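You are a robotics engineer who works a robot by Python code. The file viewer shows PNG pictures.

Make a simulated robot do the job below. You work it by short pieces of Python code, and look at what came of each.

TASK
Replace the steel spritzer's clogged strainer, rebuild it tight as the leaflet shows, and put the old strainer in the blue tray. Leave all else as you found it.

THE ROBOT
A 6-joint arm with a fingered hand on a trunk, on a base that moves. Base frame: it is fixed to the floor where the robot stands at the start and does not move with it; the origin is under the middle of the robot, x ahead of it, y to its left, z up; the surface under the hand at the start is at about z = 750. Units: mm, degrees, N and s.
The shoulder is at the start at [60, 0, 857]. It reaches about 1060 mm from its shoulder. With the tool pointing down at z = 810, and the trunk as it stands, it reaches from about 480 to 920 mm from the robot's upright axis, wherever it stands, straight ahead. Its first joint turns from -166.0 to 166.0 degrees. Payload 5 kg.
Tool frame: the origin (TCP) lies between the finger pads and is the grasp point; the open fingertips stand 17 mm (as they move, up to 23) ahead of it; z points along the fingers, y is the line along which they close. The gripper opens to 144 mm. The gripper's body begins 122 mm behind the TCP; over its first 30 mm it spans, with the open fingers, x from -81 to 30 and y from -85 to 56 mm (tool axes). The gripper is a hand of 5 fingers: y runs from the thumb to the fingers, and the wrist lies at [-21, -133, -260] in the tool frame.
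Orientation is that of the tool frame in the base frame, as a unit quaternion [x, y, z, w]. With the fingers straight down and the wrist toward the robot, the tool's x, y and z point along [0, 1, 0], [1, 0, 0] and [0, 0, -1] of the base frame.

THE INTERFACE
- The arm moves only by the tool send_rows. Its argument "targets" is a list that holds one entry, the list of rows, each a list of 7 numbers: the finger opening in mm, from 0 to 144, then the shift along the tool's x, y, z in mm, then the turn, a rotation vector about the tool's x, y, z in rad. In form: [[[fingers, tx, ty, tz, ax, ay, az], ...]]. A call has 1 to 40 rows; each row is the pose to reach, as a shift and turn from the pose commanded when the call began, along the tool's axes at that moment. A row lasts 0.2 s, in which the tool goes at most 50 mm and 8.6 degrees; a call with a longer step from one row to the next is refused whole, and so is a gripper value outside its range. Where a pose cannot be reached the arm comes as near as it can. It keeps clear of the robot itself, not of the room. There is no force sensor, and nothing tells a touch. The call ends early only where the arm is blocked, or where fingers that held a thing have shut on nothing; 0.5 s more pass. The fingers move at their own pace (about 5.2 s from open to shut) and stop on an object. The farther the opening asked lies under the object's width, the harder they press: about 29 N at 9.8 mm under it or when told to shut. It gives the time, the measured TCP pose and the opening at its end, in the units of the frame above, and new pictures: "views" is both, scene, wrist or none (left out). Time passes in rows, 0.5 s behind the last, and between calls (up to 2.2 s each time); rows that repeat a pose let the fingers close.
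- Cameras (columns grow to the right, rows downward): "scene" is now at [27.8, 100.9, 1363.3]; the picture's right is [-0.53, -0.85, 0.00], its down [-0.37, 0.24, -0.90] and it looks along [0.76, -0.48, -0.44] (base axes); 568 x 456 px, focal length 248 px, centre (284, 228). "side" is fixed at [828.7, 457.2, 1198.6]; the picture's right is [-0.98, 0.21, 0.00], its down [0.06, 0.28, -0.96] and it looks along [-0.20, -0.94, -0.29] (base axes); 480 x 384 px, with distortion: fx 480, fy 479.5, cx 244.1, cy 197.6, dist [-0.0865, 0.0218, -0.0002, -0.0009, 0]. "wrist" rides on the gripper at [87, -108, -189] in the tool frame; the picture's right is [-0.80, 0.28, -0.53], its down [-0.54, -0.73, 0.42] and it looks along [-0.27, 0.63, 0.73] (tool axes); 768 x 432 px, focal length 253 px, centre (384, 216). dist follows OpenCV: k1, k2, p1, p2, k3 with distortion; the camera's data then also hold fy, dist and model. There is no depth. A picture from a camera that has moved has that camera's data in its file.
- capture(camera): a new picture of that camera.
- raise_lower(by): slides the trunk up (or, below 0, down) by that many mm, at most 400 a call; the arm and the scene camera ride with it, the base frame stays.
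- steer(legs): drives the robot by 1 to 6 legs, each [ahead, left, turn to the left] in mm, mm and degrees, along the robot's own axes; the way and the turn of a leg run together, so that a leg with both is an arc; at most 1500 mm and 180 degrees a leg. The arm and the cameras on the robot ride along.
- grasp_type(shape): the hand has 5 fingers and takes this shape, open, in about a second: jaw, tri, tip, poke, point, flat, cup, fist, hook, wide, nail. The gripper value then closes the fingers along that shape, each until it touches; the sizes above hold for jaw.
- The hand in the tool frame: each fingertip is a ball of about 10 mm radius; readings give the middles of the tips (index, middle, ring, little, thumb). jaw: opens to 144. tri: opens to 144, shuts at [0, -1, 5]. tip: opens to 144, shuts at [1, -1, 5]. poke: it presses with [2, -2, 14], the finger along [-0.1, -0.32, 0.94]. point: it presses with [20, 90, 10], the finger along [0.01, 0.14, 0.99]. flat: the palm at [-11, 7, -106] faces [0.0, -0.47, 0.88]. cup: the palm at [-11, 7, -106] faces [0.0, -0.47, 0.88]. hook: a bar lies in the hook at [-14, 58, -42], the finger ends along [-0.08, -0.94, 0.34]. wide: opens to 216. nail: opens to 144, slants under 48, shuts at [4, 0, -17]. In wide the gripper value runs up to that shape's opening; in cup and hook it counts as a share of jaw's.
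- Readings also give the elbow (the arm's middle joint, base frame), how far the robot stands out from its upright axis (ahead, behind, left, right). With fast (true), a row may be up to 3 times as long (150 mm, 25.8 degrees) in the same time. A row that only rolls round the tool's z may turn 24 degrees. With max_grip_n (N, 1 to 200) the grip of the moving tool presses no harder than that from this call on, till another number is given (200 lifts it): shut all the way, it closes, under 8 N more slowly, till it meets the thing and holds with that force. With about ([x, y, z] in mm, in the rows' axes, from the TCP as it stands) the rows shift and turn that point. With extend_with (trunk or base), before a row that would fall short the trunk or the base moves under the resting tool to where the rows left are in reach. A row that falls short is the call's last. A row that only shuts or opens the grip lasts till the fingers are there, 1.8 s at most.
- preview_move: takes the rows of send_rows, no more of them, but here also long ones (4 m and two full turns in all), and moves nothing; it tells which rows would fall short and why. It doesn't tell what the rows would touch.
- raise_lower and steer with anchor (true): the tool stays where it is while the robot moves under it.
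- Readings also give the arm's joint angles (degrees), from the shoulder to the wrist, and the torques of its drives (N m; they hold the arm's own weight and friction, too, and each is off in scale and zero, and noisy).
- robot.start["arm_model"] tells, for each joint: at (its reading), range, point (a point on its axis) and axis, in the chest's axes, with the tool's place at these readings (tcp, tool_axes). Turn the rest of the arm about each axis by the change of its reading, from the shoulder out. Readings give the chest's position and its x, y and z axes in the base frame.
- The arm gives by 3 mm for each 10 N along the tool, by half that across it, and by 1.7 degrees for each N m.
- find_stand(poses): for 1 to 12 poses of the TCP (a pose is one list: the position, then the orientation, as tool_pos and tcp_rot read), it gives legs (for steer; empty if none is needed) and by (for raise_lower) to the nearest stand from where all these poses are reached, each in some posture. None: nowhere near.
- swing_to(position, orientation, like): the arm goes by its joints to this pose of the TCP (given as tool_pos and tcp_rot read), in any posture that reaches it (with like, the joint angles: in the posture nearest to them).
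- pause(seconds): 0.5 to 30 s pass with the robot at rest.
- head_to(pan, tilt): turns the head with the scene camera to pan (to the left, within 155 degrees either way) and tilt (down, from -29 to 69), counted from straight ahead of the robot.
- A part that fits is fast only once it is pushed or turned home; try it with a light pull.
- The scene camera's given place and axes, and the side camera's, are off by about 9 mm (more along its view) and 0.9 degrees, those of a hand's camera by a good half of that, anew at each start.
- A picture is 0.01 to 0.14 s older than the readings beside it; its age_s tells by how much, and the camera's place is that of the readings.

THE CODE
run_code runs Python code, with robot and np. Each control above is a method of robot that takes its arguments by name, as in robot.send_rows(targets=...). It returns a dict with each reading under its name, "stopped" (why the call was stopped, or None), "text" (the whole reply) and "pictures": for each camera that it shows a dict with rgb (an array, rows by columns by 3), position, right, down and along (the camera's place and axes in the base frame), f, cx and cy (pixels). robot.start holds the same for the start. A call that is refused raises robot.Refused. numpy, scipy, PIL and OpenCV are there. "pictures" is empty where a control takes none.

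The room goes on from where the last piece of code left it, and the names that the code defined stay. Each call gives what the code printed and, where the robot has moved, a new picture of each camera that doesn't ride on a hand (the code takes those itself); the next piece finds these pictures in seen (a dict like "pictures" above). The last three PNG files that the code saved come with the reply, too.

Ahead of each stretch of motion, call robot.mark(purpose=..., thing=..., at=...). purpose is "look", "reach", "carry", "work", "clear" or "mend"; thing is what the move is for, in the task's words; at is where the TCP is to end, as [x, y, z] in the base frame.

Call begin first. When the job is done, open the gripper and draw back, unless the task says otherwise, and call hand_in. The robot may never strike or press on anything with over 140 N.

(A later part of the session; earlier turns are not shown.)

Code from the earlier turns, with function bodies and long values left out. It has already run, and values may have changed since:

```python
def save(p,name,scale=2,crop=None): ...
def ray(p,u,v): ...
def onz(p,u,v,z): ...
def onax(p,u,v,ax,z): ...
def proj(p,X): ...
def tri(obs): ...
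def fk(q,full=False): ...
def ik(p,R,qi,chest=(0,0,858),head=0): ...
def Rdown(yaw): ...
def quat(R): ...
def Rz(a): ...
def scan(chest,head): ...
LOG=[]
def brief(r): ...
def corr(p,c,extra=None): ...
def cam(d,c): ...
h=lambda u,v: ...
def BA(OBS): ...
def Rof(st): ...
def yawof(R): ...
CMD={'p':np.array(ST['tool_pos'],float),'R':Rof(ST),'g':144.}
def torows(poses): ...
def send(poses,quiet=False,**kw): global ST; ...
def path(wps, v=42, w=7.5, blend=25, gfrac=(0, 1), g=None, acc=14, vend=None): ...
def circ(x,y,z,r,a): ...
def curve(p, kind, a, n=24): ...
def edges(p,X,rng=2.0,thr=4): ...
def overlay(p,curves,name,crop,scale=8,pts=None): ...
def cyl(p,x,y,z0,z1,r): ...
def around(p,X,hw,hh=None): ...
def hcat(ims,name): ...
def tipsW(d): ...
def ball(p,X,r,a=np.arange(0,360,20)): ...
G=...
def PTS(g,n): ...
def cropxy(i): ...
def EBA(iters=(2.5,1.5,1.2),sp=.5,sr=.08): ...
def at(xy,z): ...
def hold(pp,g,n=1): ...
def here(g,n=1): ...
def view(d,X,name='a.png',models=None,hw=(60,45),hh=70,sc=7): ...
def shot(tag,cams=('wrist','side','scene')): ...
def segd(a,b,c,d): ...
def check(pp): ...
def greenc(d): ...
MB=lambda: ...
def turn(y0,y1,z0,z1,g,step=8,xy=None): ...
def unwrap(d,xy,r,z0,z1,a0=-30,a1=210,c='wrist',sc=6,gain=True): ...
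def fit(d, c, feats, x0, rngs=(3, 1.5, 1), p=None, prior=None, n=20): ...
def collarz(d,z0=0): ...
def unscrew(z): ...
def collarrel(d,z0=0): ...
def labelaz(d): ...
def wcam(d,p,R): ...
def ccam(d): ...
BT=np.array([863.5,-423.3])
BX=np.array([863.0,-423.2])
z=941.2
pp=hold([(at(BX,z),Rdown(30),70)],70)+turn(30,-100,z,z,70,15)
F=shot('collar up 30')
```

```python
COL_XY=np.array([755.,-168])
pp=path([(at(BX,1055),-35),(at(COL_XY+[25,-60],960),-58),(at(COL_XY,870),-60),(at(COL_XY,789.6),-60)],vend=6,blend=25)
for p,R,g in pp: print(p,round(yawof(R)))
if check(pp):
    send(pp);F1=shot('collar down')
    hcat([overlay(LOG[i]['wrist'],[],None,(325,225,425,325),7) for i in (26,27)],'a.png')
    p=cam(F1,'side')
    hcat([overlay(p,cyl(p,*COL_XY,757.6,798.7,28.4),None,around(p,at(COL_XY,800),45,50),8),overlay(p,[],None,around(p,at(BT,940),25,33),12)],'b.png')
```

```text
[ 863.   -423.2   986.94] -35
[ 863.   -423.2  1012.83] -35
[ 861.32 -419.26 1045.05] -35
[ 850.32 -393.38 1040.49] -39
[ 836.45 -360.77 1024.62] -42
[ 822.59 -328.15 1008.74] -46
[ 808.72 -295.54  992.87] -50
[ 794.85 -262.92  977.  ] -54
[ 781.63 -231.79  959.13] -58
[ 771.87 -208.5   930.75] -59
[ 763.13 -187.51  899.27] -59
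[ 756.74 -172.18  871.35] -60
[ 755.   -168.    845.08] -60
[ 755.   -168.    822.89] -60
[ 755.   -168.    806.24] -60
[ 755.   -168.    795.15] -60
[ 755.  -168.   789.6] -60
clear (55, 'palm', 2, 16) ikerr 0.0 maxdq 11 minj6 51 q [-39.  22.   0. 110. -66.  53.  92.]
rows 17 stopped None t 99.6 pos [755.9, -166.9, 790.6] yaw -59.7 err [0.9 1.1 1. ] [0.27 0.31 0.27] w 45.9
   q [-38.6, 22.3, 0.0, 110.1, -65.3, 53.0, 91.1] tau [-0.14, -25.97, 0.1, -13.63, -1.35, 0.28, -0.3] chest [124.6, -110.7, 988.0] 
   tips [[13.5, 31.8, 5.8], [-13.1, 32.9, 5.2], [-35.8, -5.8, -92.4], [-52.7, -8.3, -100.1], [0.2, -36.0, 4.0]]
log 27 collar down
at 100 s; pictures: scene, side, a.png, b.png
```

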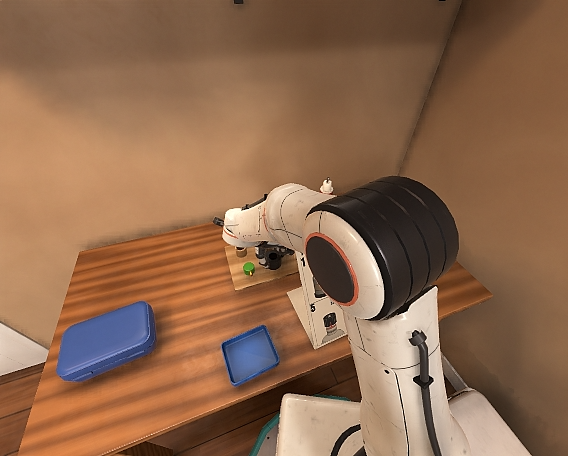

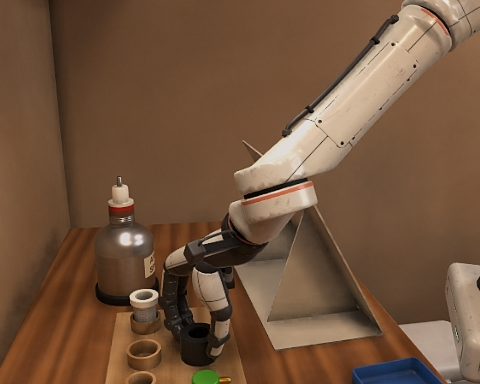

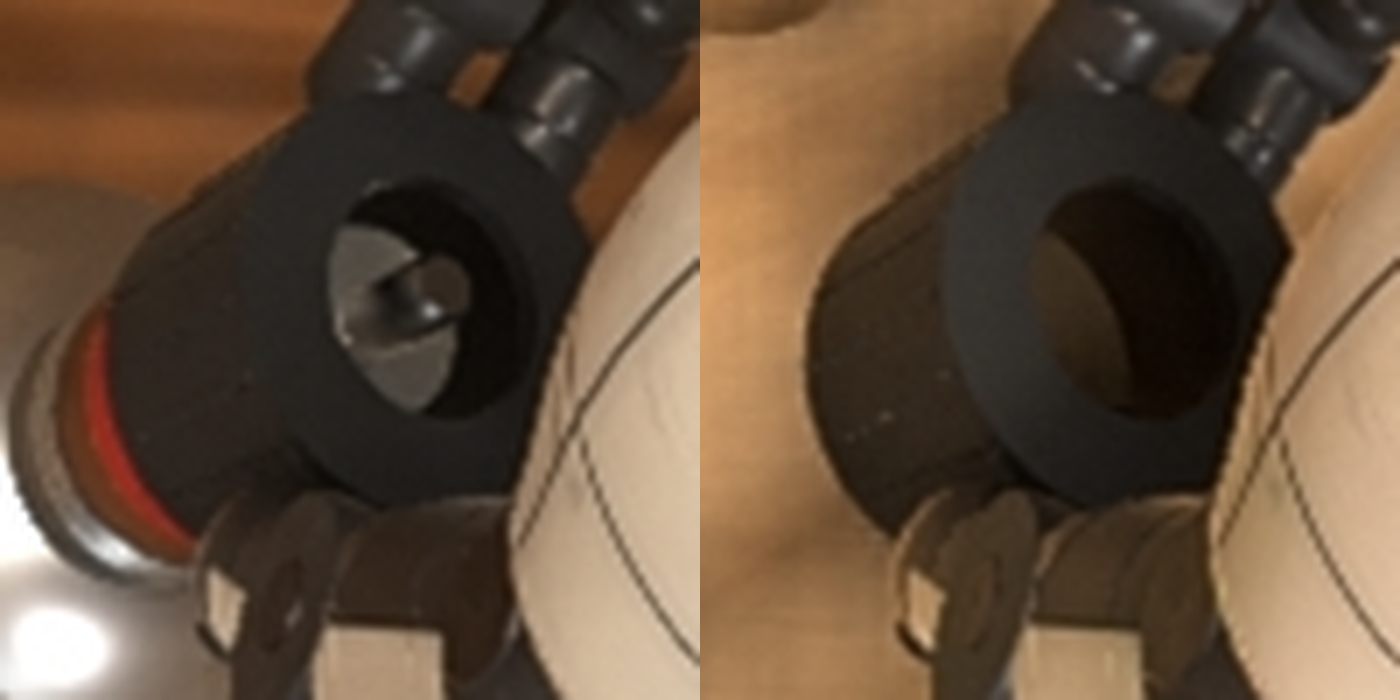

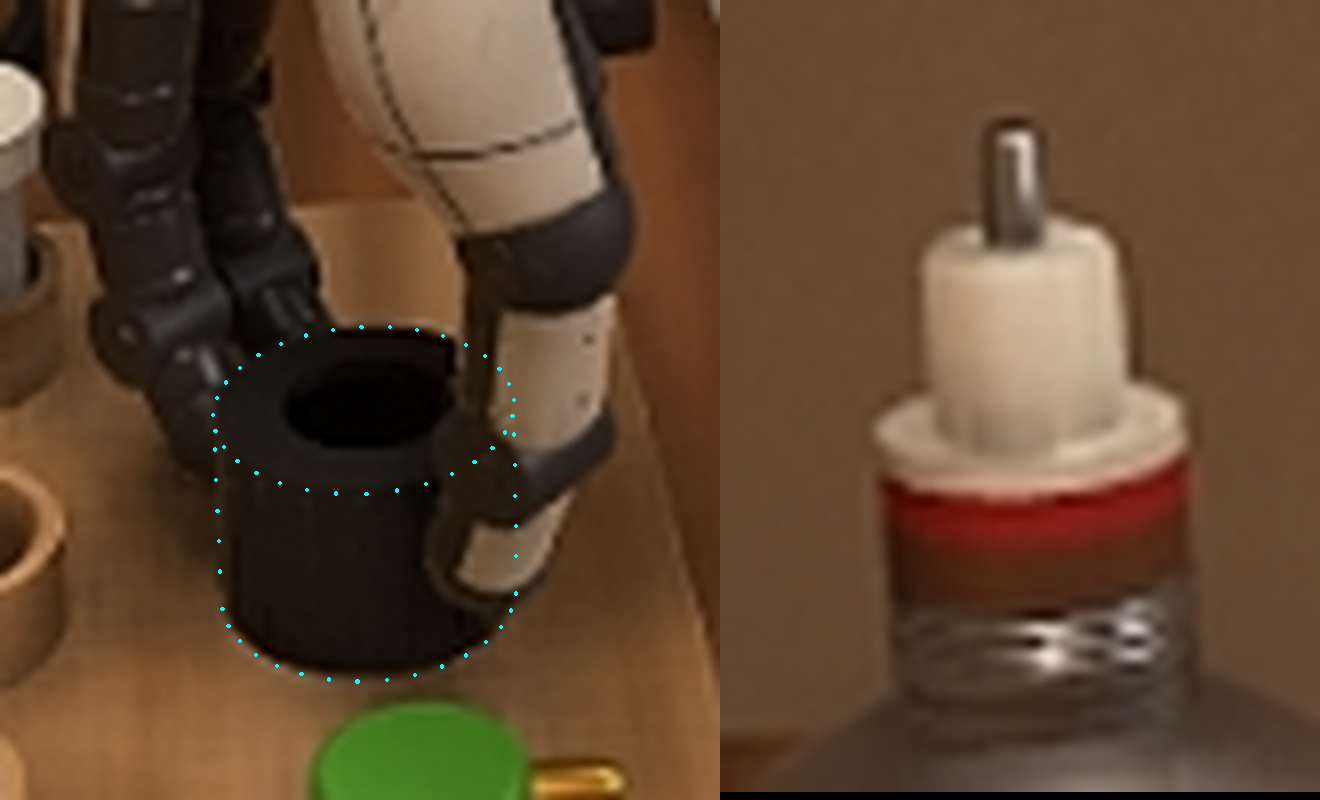

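```python
for nm,z0 in dict(neck=916,strtop=926,gasktop=934).items():
    print(nm,fit(F1,'side',lambda x:[('arc',(G['bx'],G['by'],x[0],23.8,-50,50))],[z0],rngs=(1.5,1)))
COL_PUT=CMD['p'].copy()
robot.mark(purpose='clear',thing='black collar of the spritzer',at=[755,-168,790])
send(here(70));F=shot('collar released')
pp=path([(at(COL_XY,870),-60),(at(BX+[-10,30],1035),-38),(at(BX,1015),-35),(at(BX,960),-35)],g=52,gfrac=(.3,1),vend=9,blend=40)
robot.mark(purpose='reach',thing='pump of the spritzer',at=[863,-423,960])
if check(pp):
    send(pp);F=shot('round pump')
    MP=lambda:[(G['bx'],G['by'],938,965,15.3),(G['bx'],G['by'],916,938,23.8),(G['bx'],G['by'],965,984,4.5)]
    view(F,at(BX,935),models=MP(),hw=(70,45));save(F['wrist'],'b.png',2)
    hcat([overlay(LOG[i]['wrist'],[],None,(325,225,425,325),7) for i in (27,28)],'c.png')
```

```text
neck (array([912.6]), 0.28)
strtop (array([923.95]), 0.07)
gasktop (array([931.82]), 0.08)
rows 1 stopped None t 101.3 pos [755.9, -166.9, 790.5] yaw -59.7 err [0.9 1.1 0.9] [0.38 0.34 0.27] w 70.0
   q [-38.6, 22.3, 0.0, 110.1, -65.2, 52.9, 91.1] tau [0.3, -26.29, 0.39, -13.91, -1.45, 0.25, -0.26] chest [124.6, -110.7, 988.0] 
   tips [[12.8, 44.4, 6.9], [-12.6, 44.9, 6.8], [-35.3, -9.1, -80.4], [-50.8, -10.9, -89.5], [0.0, -47.3, 3.6]]
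log 28 collar released
clear (57, 'palm', 2, 0) ikerr 0.0 maxdq 10 minj6 47 q [ -8.  28.   0.  76. -25.  47.   8.]
rows 15 stopped None t 104.8 pos [863.7, -423.5, 958.5] yaw -35.0 err [ 0.7 -0.3 -1.5] [-0.05  0.1   0.03] w 54.2
   q [-8.1, 27.8, 0.0, 76.3, -24.5, 47.0, 7.9] tau [0.52, -32.84, 0.04, -18.13, -0.13, -2.06, -0.11] chest [123.7, -111.7, 986.8] 
   tips [[12.4, 35.7, 5.0], [-12.3, 35.7, 4.9], [-35.0, -9.9, -77.9], [-51.7, -12.4, -87.4], [-0.1, -37.6, 4.3]]
log 29 round pump
at 105 s; pictures: scene, side, a.png, b.png, c.png
```

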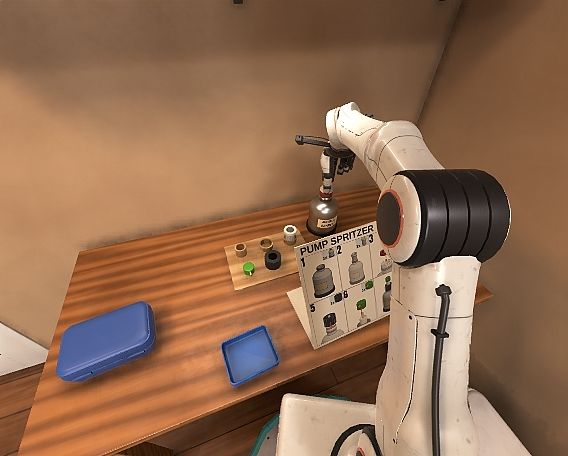

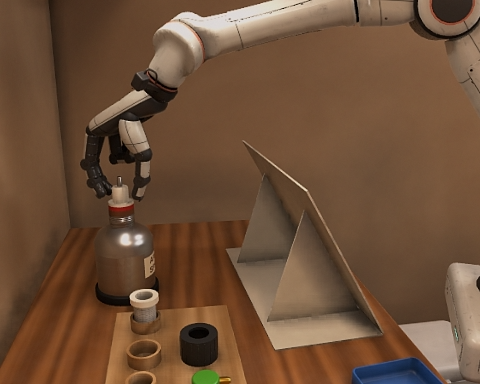

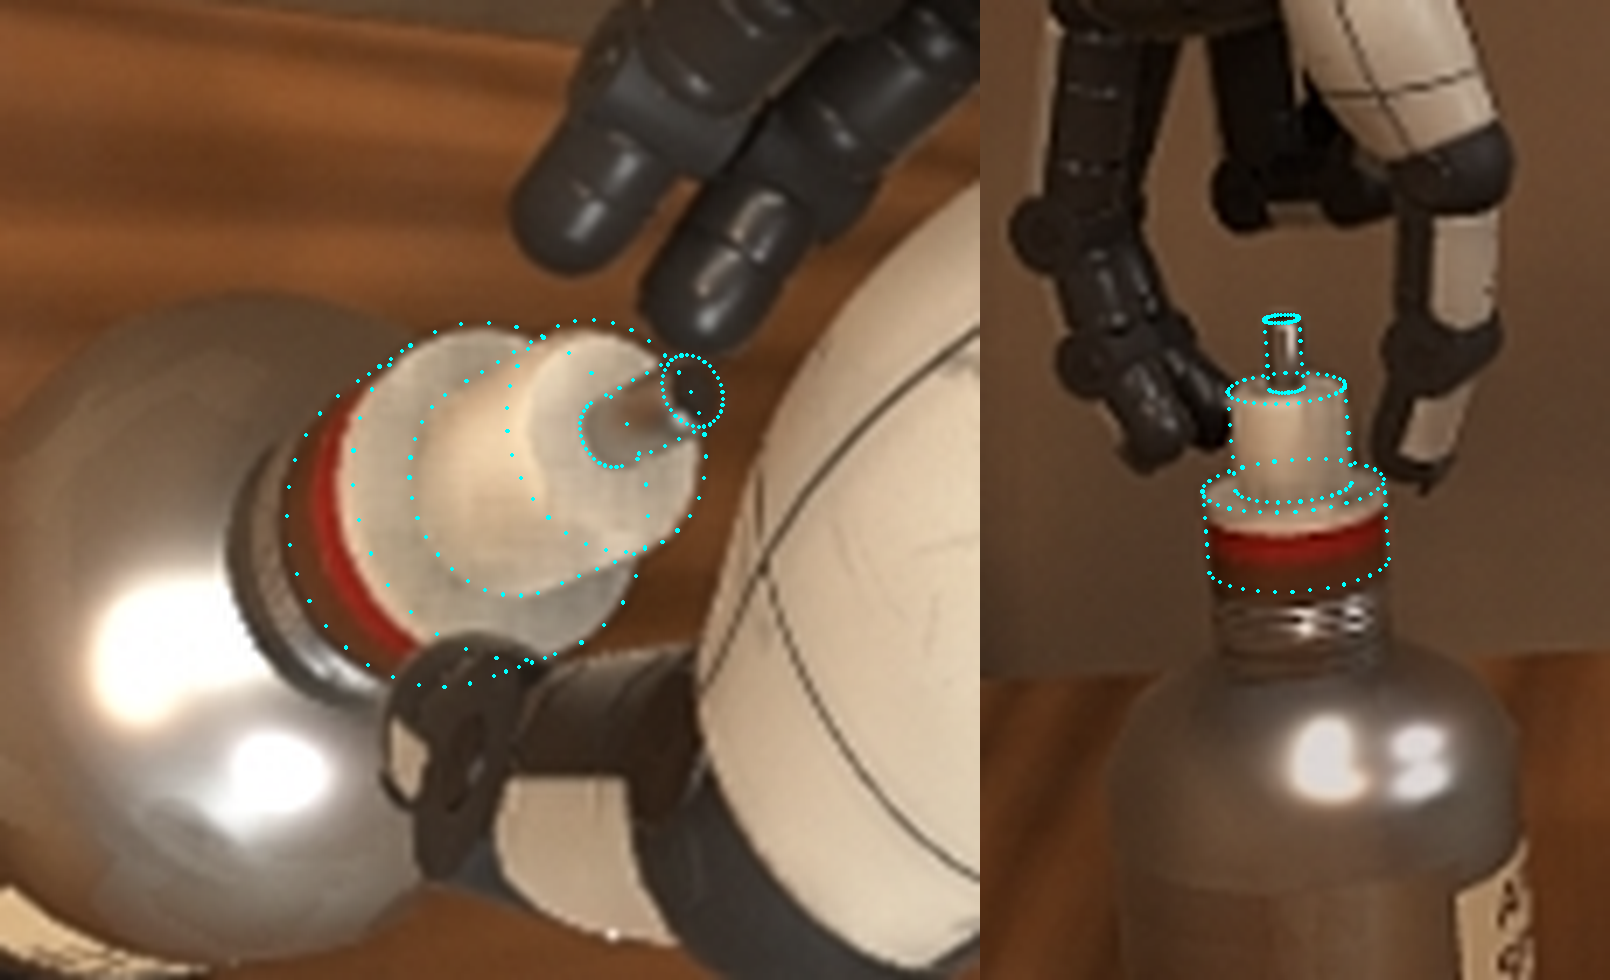

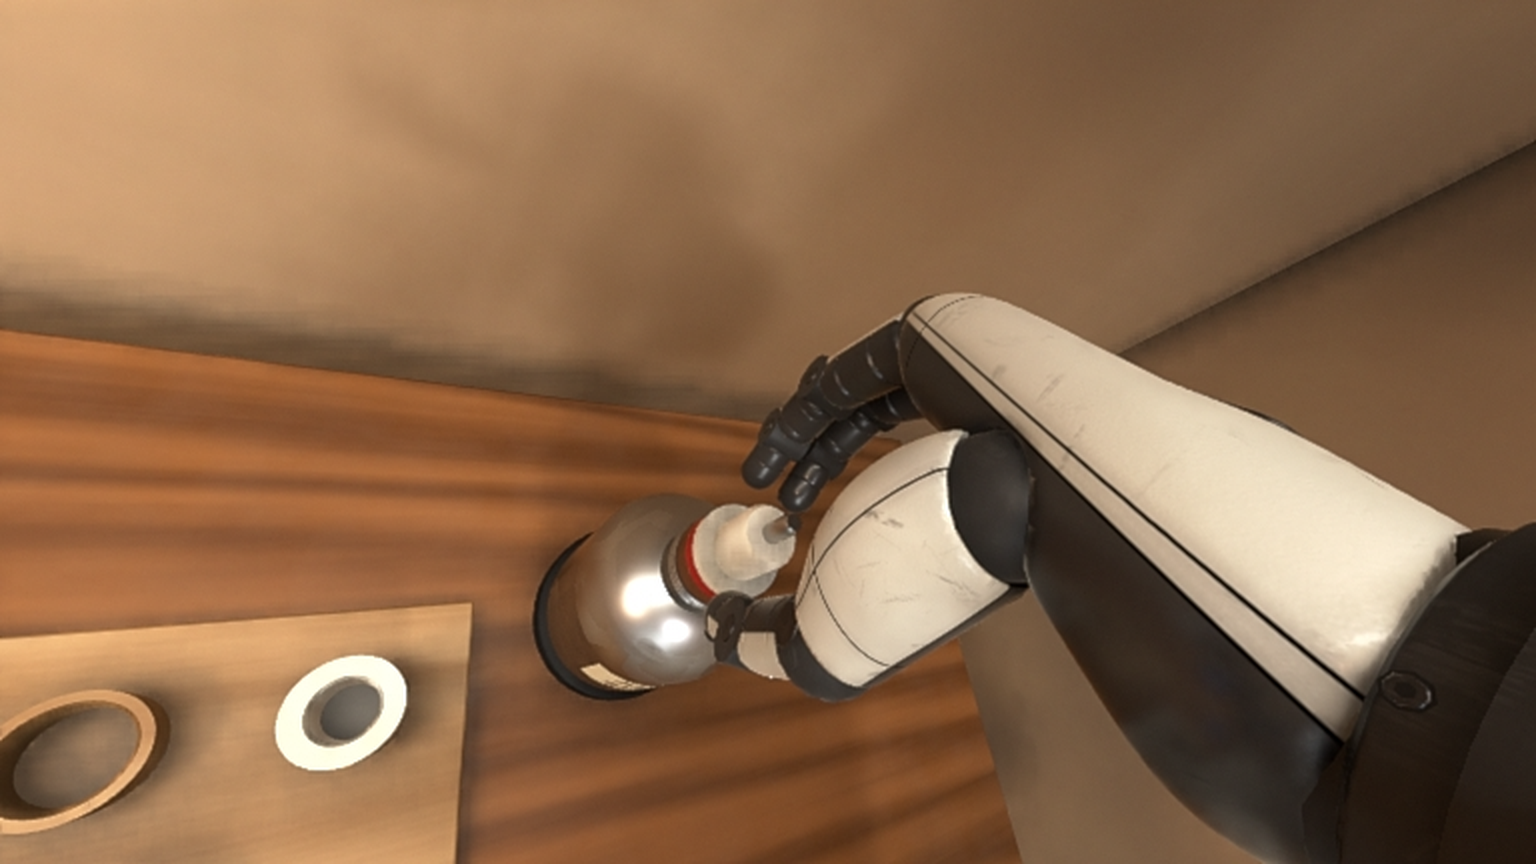

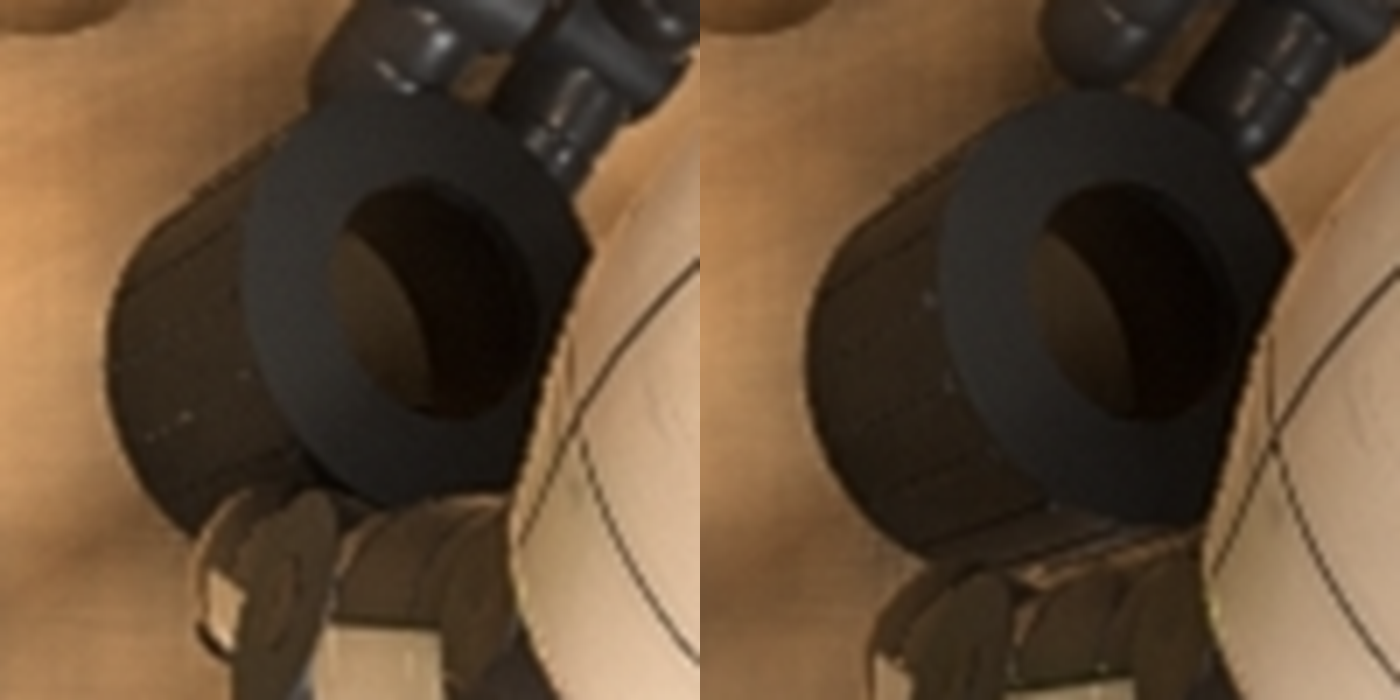

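```python
PUMP_GRIP=CMD['p'].copy()
send(here(0),max_grip_n=14);F=shot('pump gripped')
robot.mark(purpose='carry',thing='pump of the spritzer',at=[843,-77,823])
send(path([(at(BX,1015),-35)],v=12,acc=4,vend=12));F2=shot('pump up 55')
view(F,at(BX,935),'a.png',models=MP(),hw=(70,45));view(F2,at(BX,955),'b.png',hw=(70,45))
```

```text
rows 1 stopped None t 107.1 pos [863.7, -423.3, 958.9] yaw -35.0 err [ 0.7 -0.1 -1.1] [-0.05  0.1   0.03] w 23.1
   q [-8.2, 27.7, 0.0, 76.3, -24.5, 46.9, 8.0] tau [1.03, -31.93, 0.19, -17.93, -0.12, -2.0, -0.25] chest [123.7, -111.6, 986.8] 
   tips [[12.1, 19.8, 6.2], [-13.3, 19.1, 5.1], [-35.2, -9.2, -86.1], [-51.1, -9.9, -95.4], [0.7, -23.6, 4.0]]
log 30 pump gripped
rows 6 stopped None t 108.8 pos [863.9, -422.3, 1014.0] yaw -35.0 err [ 0.9  0.9 -1. ] [-0.05  0.1   0.03] w 21.2
   q [-8.2, 27.1, 0.0, 69.5, -25.6, 55.7, 3.3] tau [0.74, -32.26, 0.36, -18.63, -0.07, -2.09, -0.23] chest [123.8, -111.7, 986.8] 
   tips [[12.9, 19.2, 6.0], [-13.3, 19.1, 5.1], [-35.6, -5.7, -92.8], [-52.7, -6.7, -99.5], [0.7, -23.6, 4.0]]
log 31 pump up 55
at 109 s; pictures: scene, side, a.png, b.png
```

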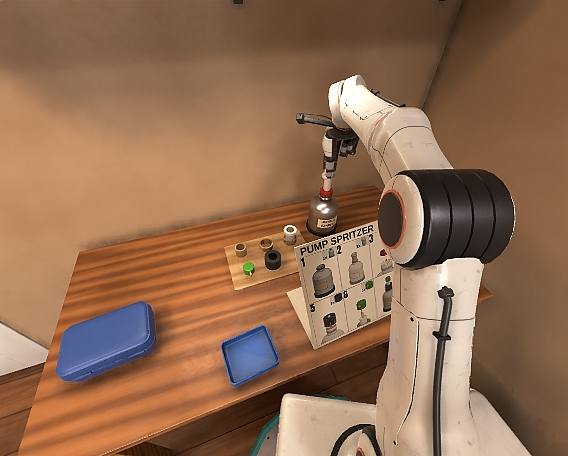

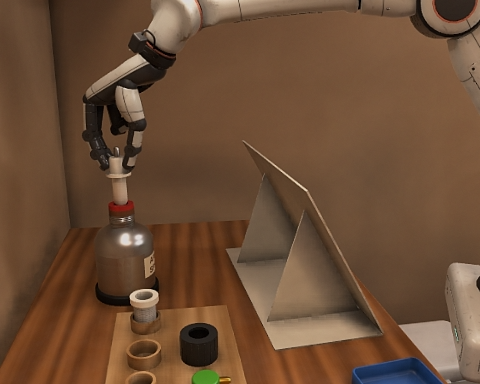

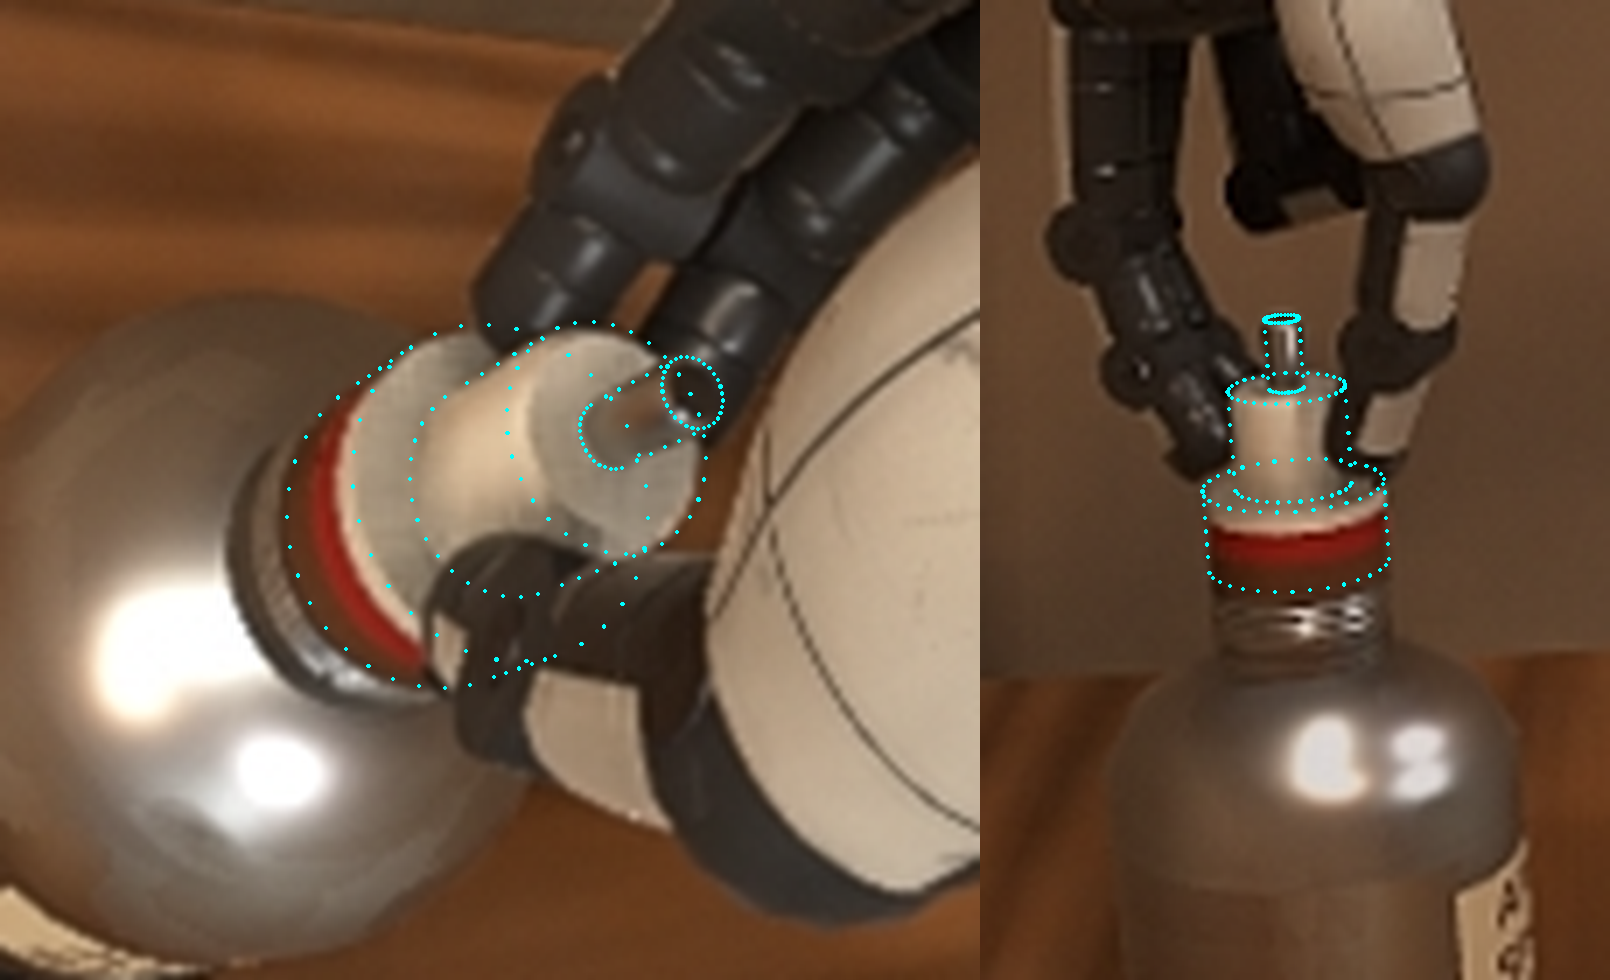

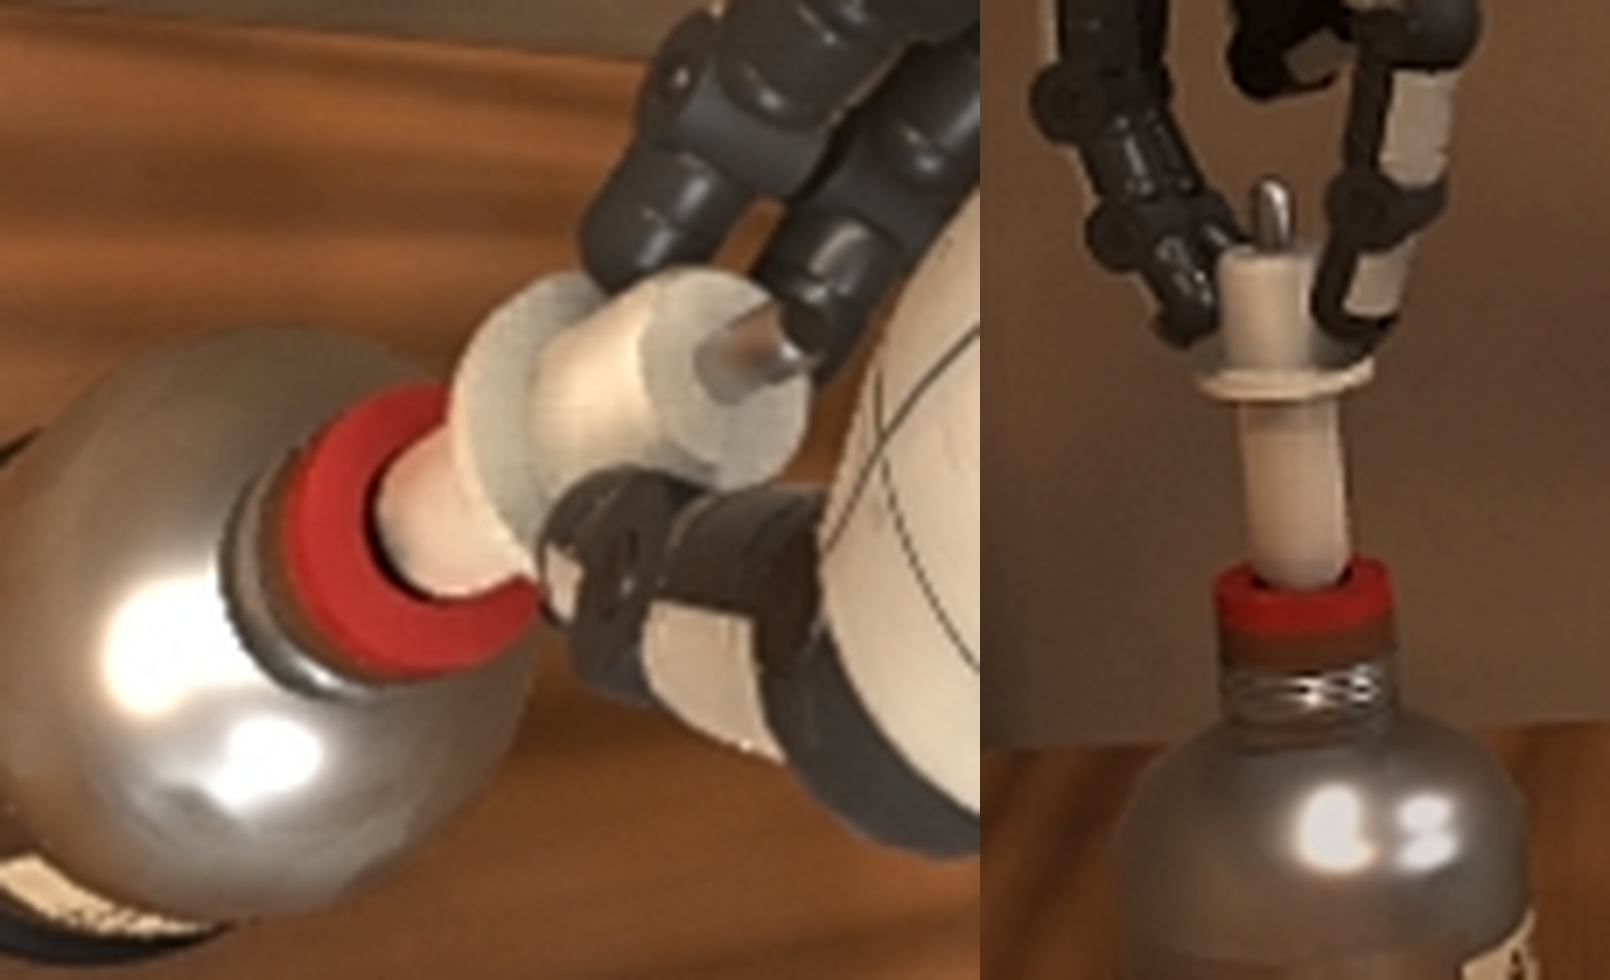

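```python
send(path([(at(BX,1040),-35)],v=14,acc=14));F=shot('pump up 80')
view(F,at(BX,970),'a.png',hw=(70,45))
```

```text
rows 2 stopped None t 109.6 pos [864.6, -422.4, 1040.3] yaw -35.0 err [1.6 0.8 0.3] [-0.05  0.1   0.03] w 21.2
   q [-8.1, 27.0, 0.0, 66.0, -26.3, 59.8, 1.1] tau [0.61, -32.05, 0.24, -18.65, -0.05, -1.95, -0.29] chest [123.7, -111.7, 986.8] 
   tips [[12.9, 19.2, 6.0], [-13.3, 19.1, 5.1], [-35.6, -5.7, -92.8], [-52.7, -6.7, -99.5], [0.7, -23.6, 4.0]]
log 32 pump up 80
at 110 s; pictures: scene, side, a.png
```

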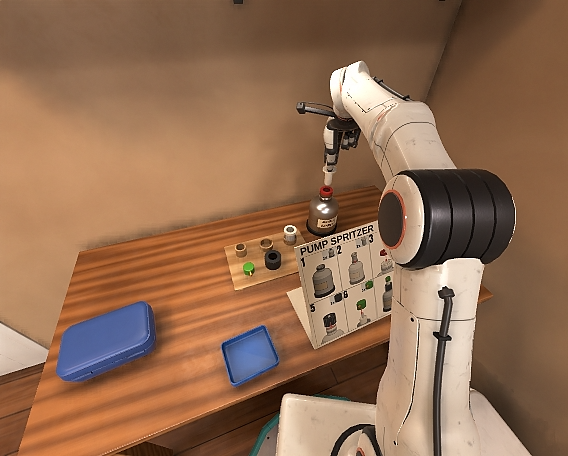

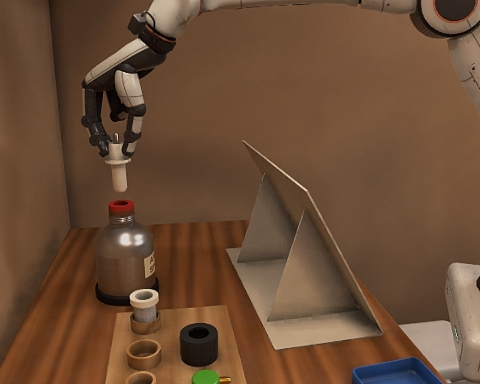

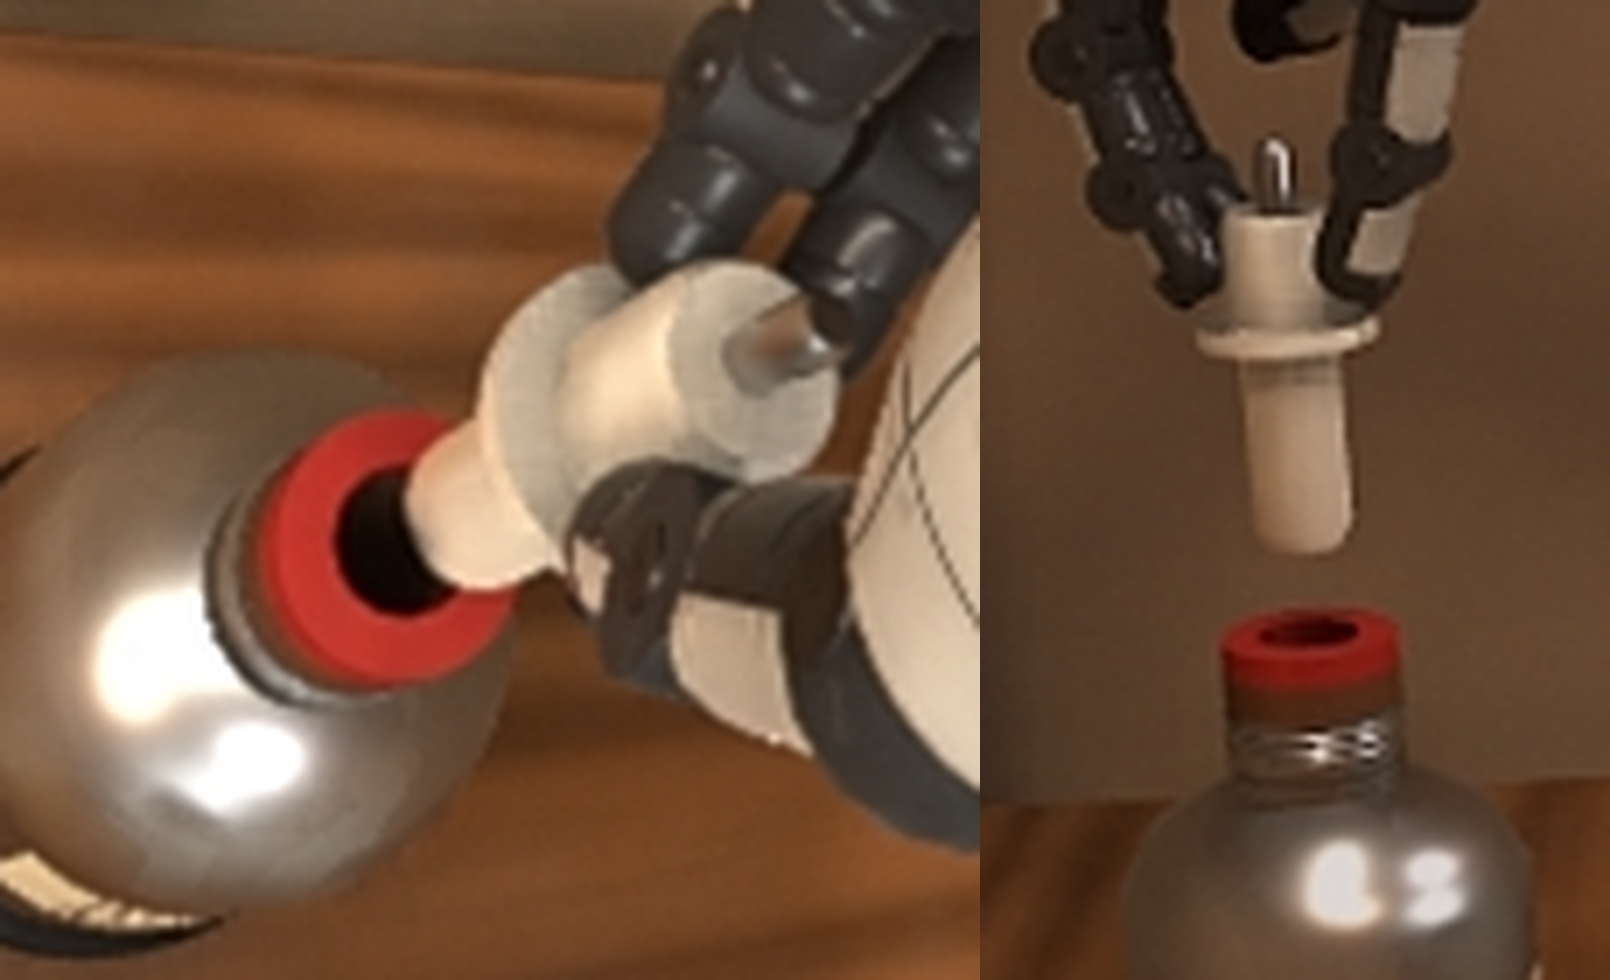

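```python
x,res=fit(F,['wrist','side'],lambda x:{'wrist':[('arc',(x[0],x[1],x[2]+3,x[3],-50,50))],'side':[('left',(x[0],x[1],x[2]+5,x[2]+30,x[3])),('right',(x[0],x[1],x[2]+5,x[2]+30,x[3])),('arc',(x[0],x[1],x[2],x[3]-2,-40,40))]},[864,-423,955,13],p={'wrist':ccam(F)})
print('foot',x,res)
xg,res=fit(F,['wrist','side'],lambda x:{'wrist':[('arc',(x[0],x[1],x[2],x[4],-90,90)),('arc',(x[0],x[1],x[5],x[3],-70,70))],'side':[('far',(x[6],G['by'],x[2],x[3])),('near',(x[6],G['by'],x[5],x[3])),('full',(x[6],G['by'],x[2],x[4]))]},[863.5,-423.3,932,23.8,14,924,863.5],p={'wrist':ccam(F)})
print('gasket',xg,res)
TALL=np.array([G['tx'],G['ty']])-[.7,.3]
pp=path([(at(BX+[-3,40],1052),-37),(at(TALL,935),-50),(at(TALL,893),-50)],vend=8,blend=25)
if check(pp):
    send(pp);F=shot('pump over socket')
    xr,res=fit(F,'wrist',lambda x:[('arc',(x[0],x[1],G['tlz'],G['tri'],-80,80))],TALL,p={'wrist':ccam(F)});print('socket in CMD terms',xr,res)
    p=ccam(F);overlay(p,[curve(p,'full',(*xr,G['tlz'],G['tri']),32),curve(p,'full',(*CMD['p'][:2],CMD['p'][2]-82,13),32)],'a.png',(290,220,420,330),9)
```

```text
foot [ 862.82 -425.01  956.9    12.72] 0.1
gasket [ 863.09 -423.66  931.45   23.44   12.85  923.8   863.44] 0.09
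clear (146, 'palm', 3, 1) ikerr 0.0 maxdq 8 minj6 60 q [-45.  27.   0.  87. -59.  66.  68.]
rows 13 stopped None t 112.7 pos [843.7, -76.4, 892.8] yaw -49.9 err [ 0.58  1.1  -0.2 ] [0.11 0.04 0.13] w 21.9
   q [-44.7, 26.7, 0.0, 87.3, -58.8, 65.6, 67.6] tau [0.97, -30.47, 0.16, -16.58, -1.72, -0.59, -0.25] chest [123.9, -110.3, 986.6] 
   tips [[12.9, 19.2, 6.0], [-13.3, 19.1, 5.1], [-35.6, -5.7, -92.8], [-52.7, -6.7, -99.5], [0.7, -23.6, 4.0]]
log 33 pump over socket
socket in CMD terms [843.39 -78.61] 0.11
at 113 s; pictures: scene, side, a.png
```

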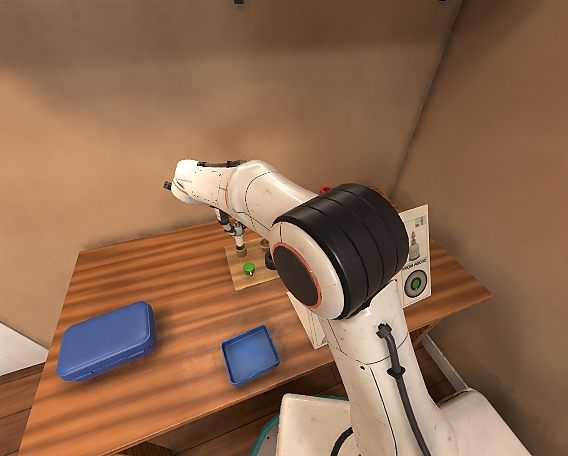

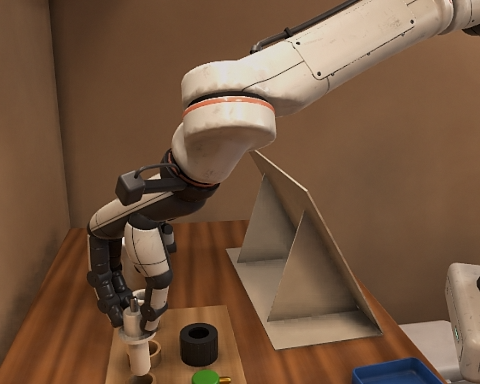

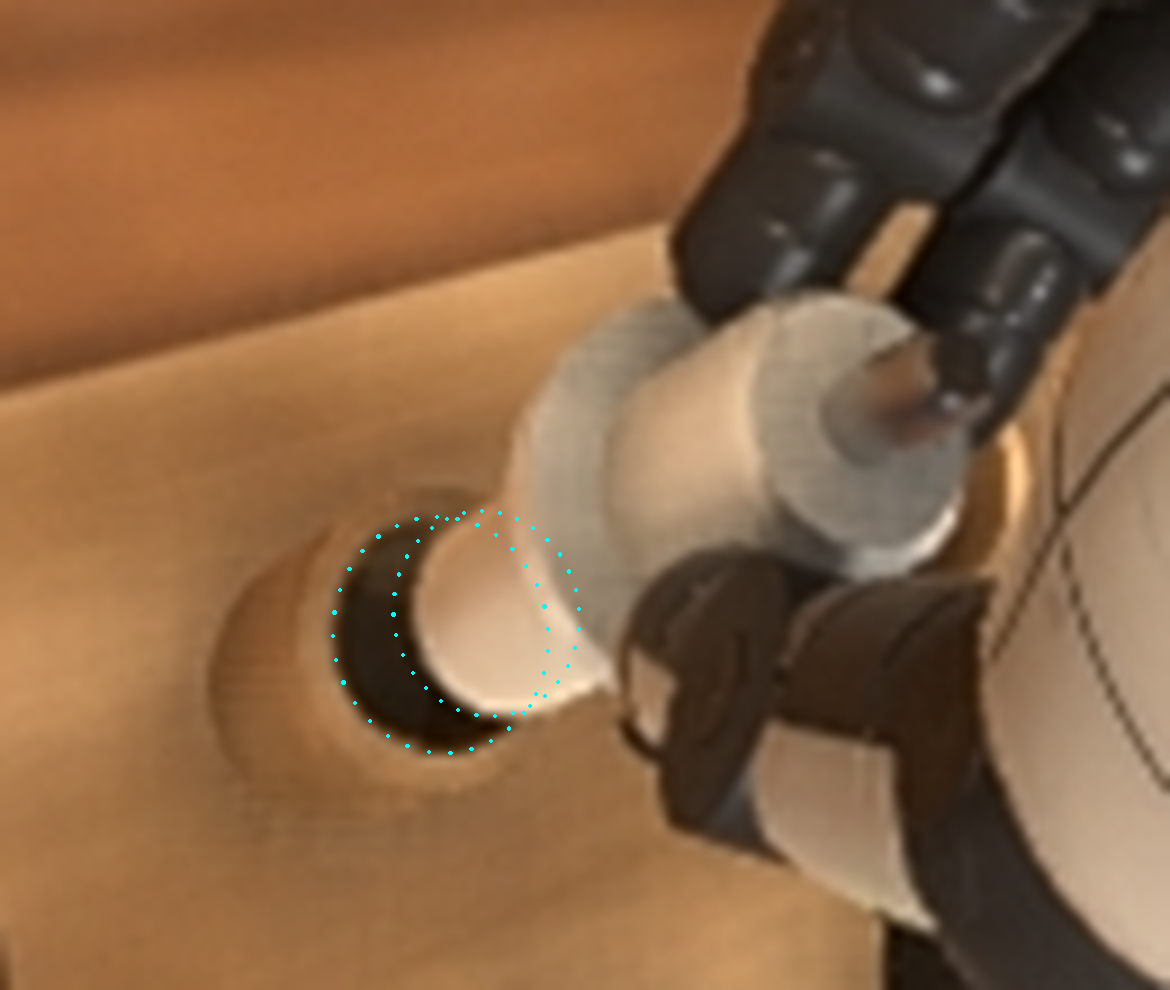

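```python
PUMP_PUT=np.array([843.7,-77.6,840.8])
send(path([(PUMP_PUT,-50)],v=12,acc=8,vend=4));F=shot('pump in socket')
hcat([overlay(LOG[i]['wrist'],[],None,(300,225,420,325),7) for i in (33,34)],'a.png')
```

```text
rows 6 stopped None t 114.2 pos [843.7, -78.1, 841.4] yaw -49.9 err [ 0.  -0.5  0.6] [0.18 0.19 0.13] w 22.0
   q [-44.6, 29.9, 0.0, 90.1, -60.0, 60.2, 74.3] tau [0.52, -30.97, 0.65, -15.16, -1.64, -0.59, -0.23] chest [123.9, -110.3, 986.6] 
   tips [[12.9, 19.2, 6.0], [-13.3, 19.1, 5.1], [-35.6, -5.7, -92.8], [-52.7, -6.7, -99.5], [0.7, -23.6, 4.0]]
log 34 pump in socket
at 114 s; pictures: scene, side, a.png
```

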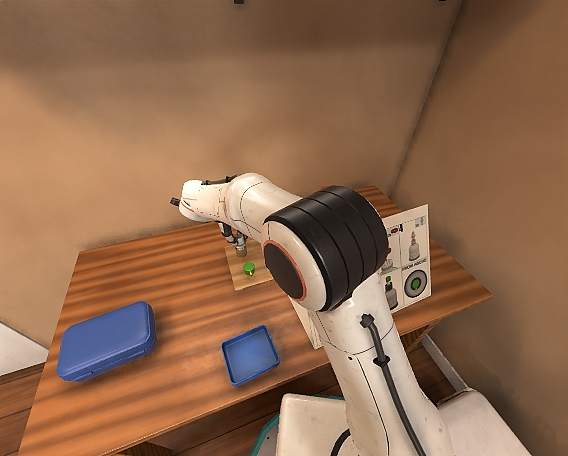

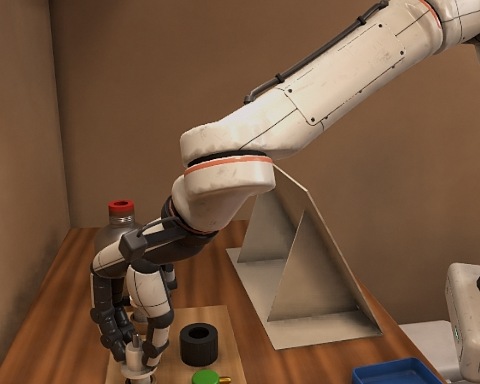

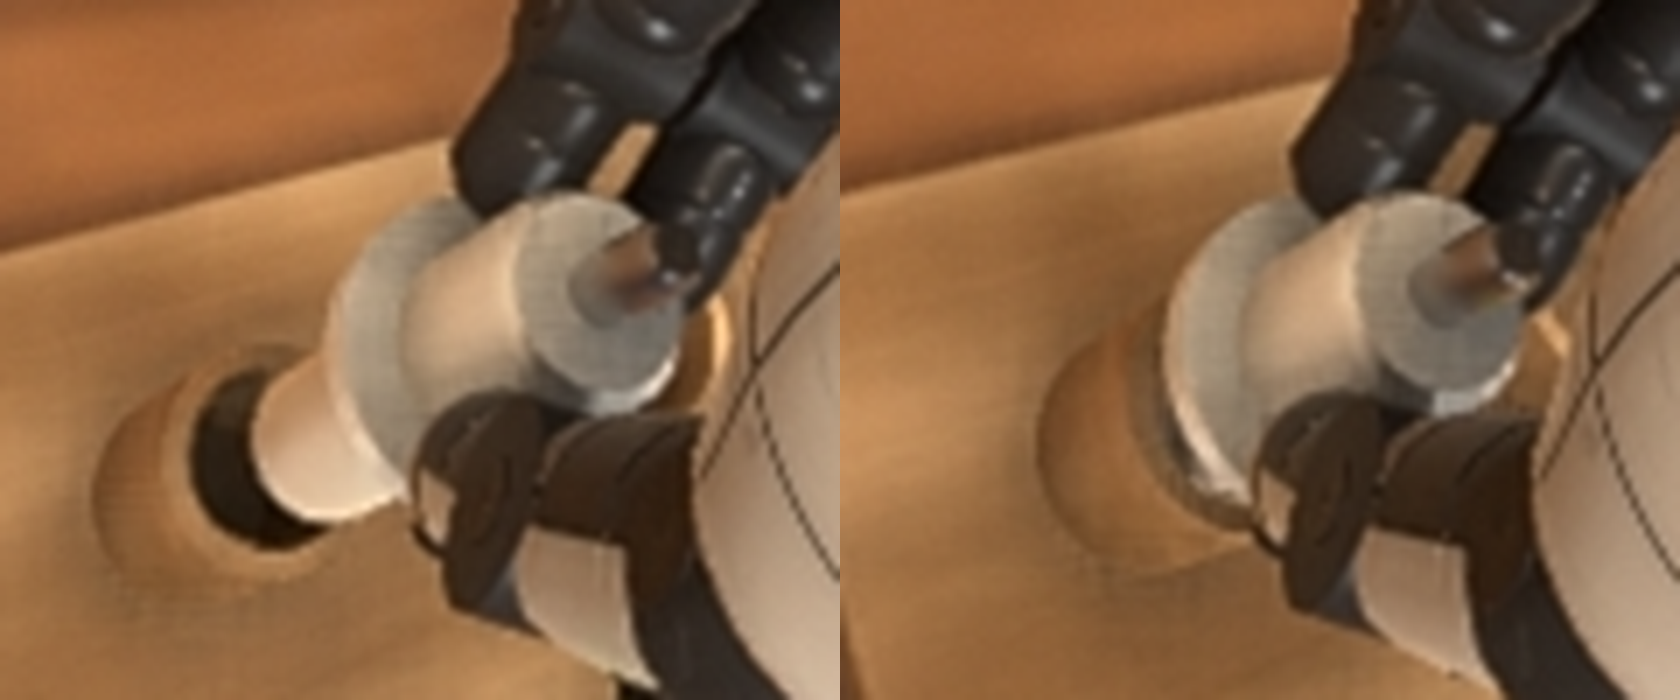

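```python
robot.mark(purpose='clear',thing='pump of the spritzer',at=[844,-78,841])
send(here(46));F0=shot('pump released')
BX=np.array([863.0,-423.6])
pp=path([(at(PUMP_PUT,925),-50),(at(BX+[-2,30],990),-22),(at(BX,975),-20),(at(BX,936),-20)],g=62,vend=8,blend=30)
robot.mark(purpose='reach',thing='red gasket of the spritzer',at=[863,-423,936])
if check(pp):
    send(pp);F=shot('round gasket')
    MG=lambda:[(G['bx'],G['by'],923.9,931.7,23.5)]
    p=cam(F,'side');T=tipsW(F);w=ccam(F)
    hcat([overlay(w,cyl(w,*MG()[0])+[ball(w,T[k],10) for k in (0,1,4)],None,around(w,at(BX,930),55,60),8),overlay(p,[ball(p,T[k],10) for k in (0,4)],None,around(p,at(BX,930),36,36),13)],'a.png')
    hcat([overlay(LOG[i]['wrist'],[],None,(300,225,420,325),7) for i in (34,35)],'b.png')
```

```text
rows 1 stopped None t 115.9 pos [843.7, -78.0, 841.4] yaw -49.9 err [ 0.  -0.4  0.6] [0.11 0.04 0.13] w 46.4
   q [-44.6, 29.9, 0.0, 90.1, -60.0, 60.2, 74.3] tau [0.9, -30.49, 0.39, -15.61, -1.64, -0.45, -0.16] chest [123.9, -110.3, 986.6] 
   tips [[12.0, 33.4, 6.2], [-11.9, 33.1, 5.1], [-34.7, -9.6, -79.7], [-52.5, -10.7, -89.3], [-0.7, -33.9, 4.0]]
log 35 pump released
clear (161, 'fore', 0, 14) ikerr 0.0 maxdq 13 minj6 43 q [ -5.  29.   0.  77.  -6.  43. -19.]
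rows 15 stopped None t 119.4 pos [865.0, -424.4, 935.9] yaw -20.0 err [ 2.  -0.8 -0.1] [ 0.09  0.07 -0.04] w 60.6
   q [-4.8, 29.3, 0.0, 77.1, -6.1, 42.8, -19.0] tau [0.0, -32.86, 0.28, -17.98, 0.54, -1.88, -0.19] chest [123.9, -111.3, 987.6] 
   tips [[11.8, 40.7, 5.5], [-12.0, 41.1, 6.1], [-35.2, -10.4, -78.9], [-50.5, -11.8, -88.0], [0.5, -42.0, 4.0]]
log 36 round gasket
at 119 s; pictures: scene, side, a.png, b.png
```

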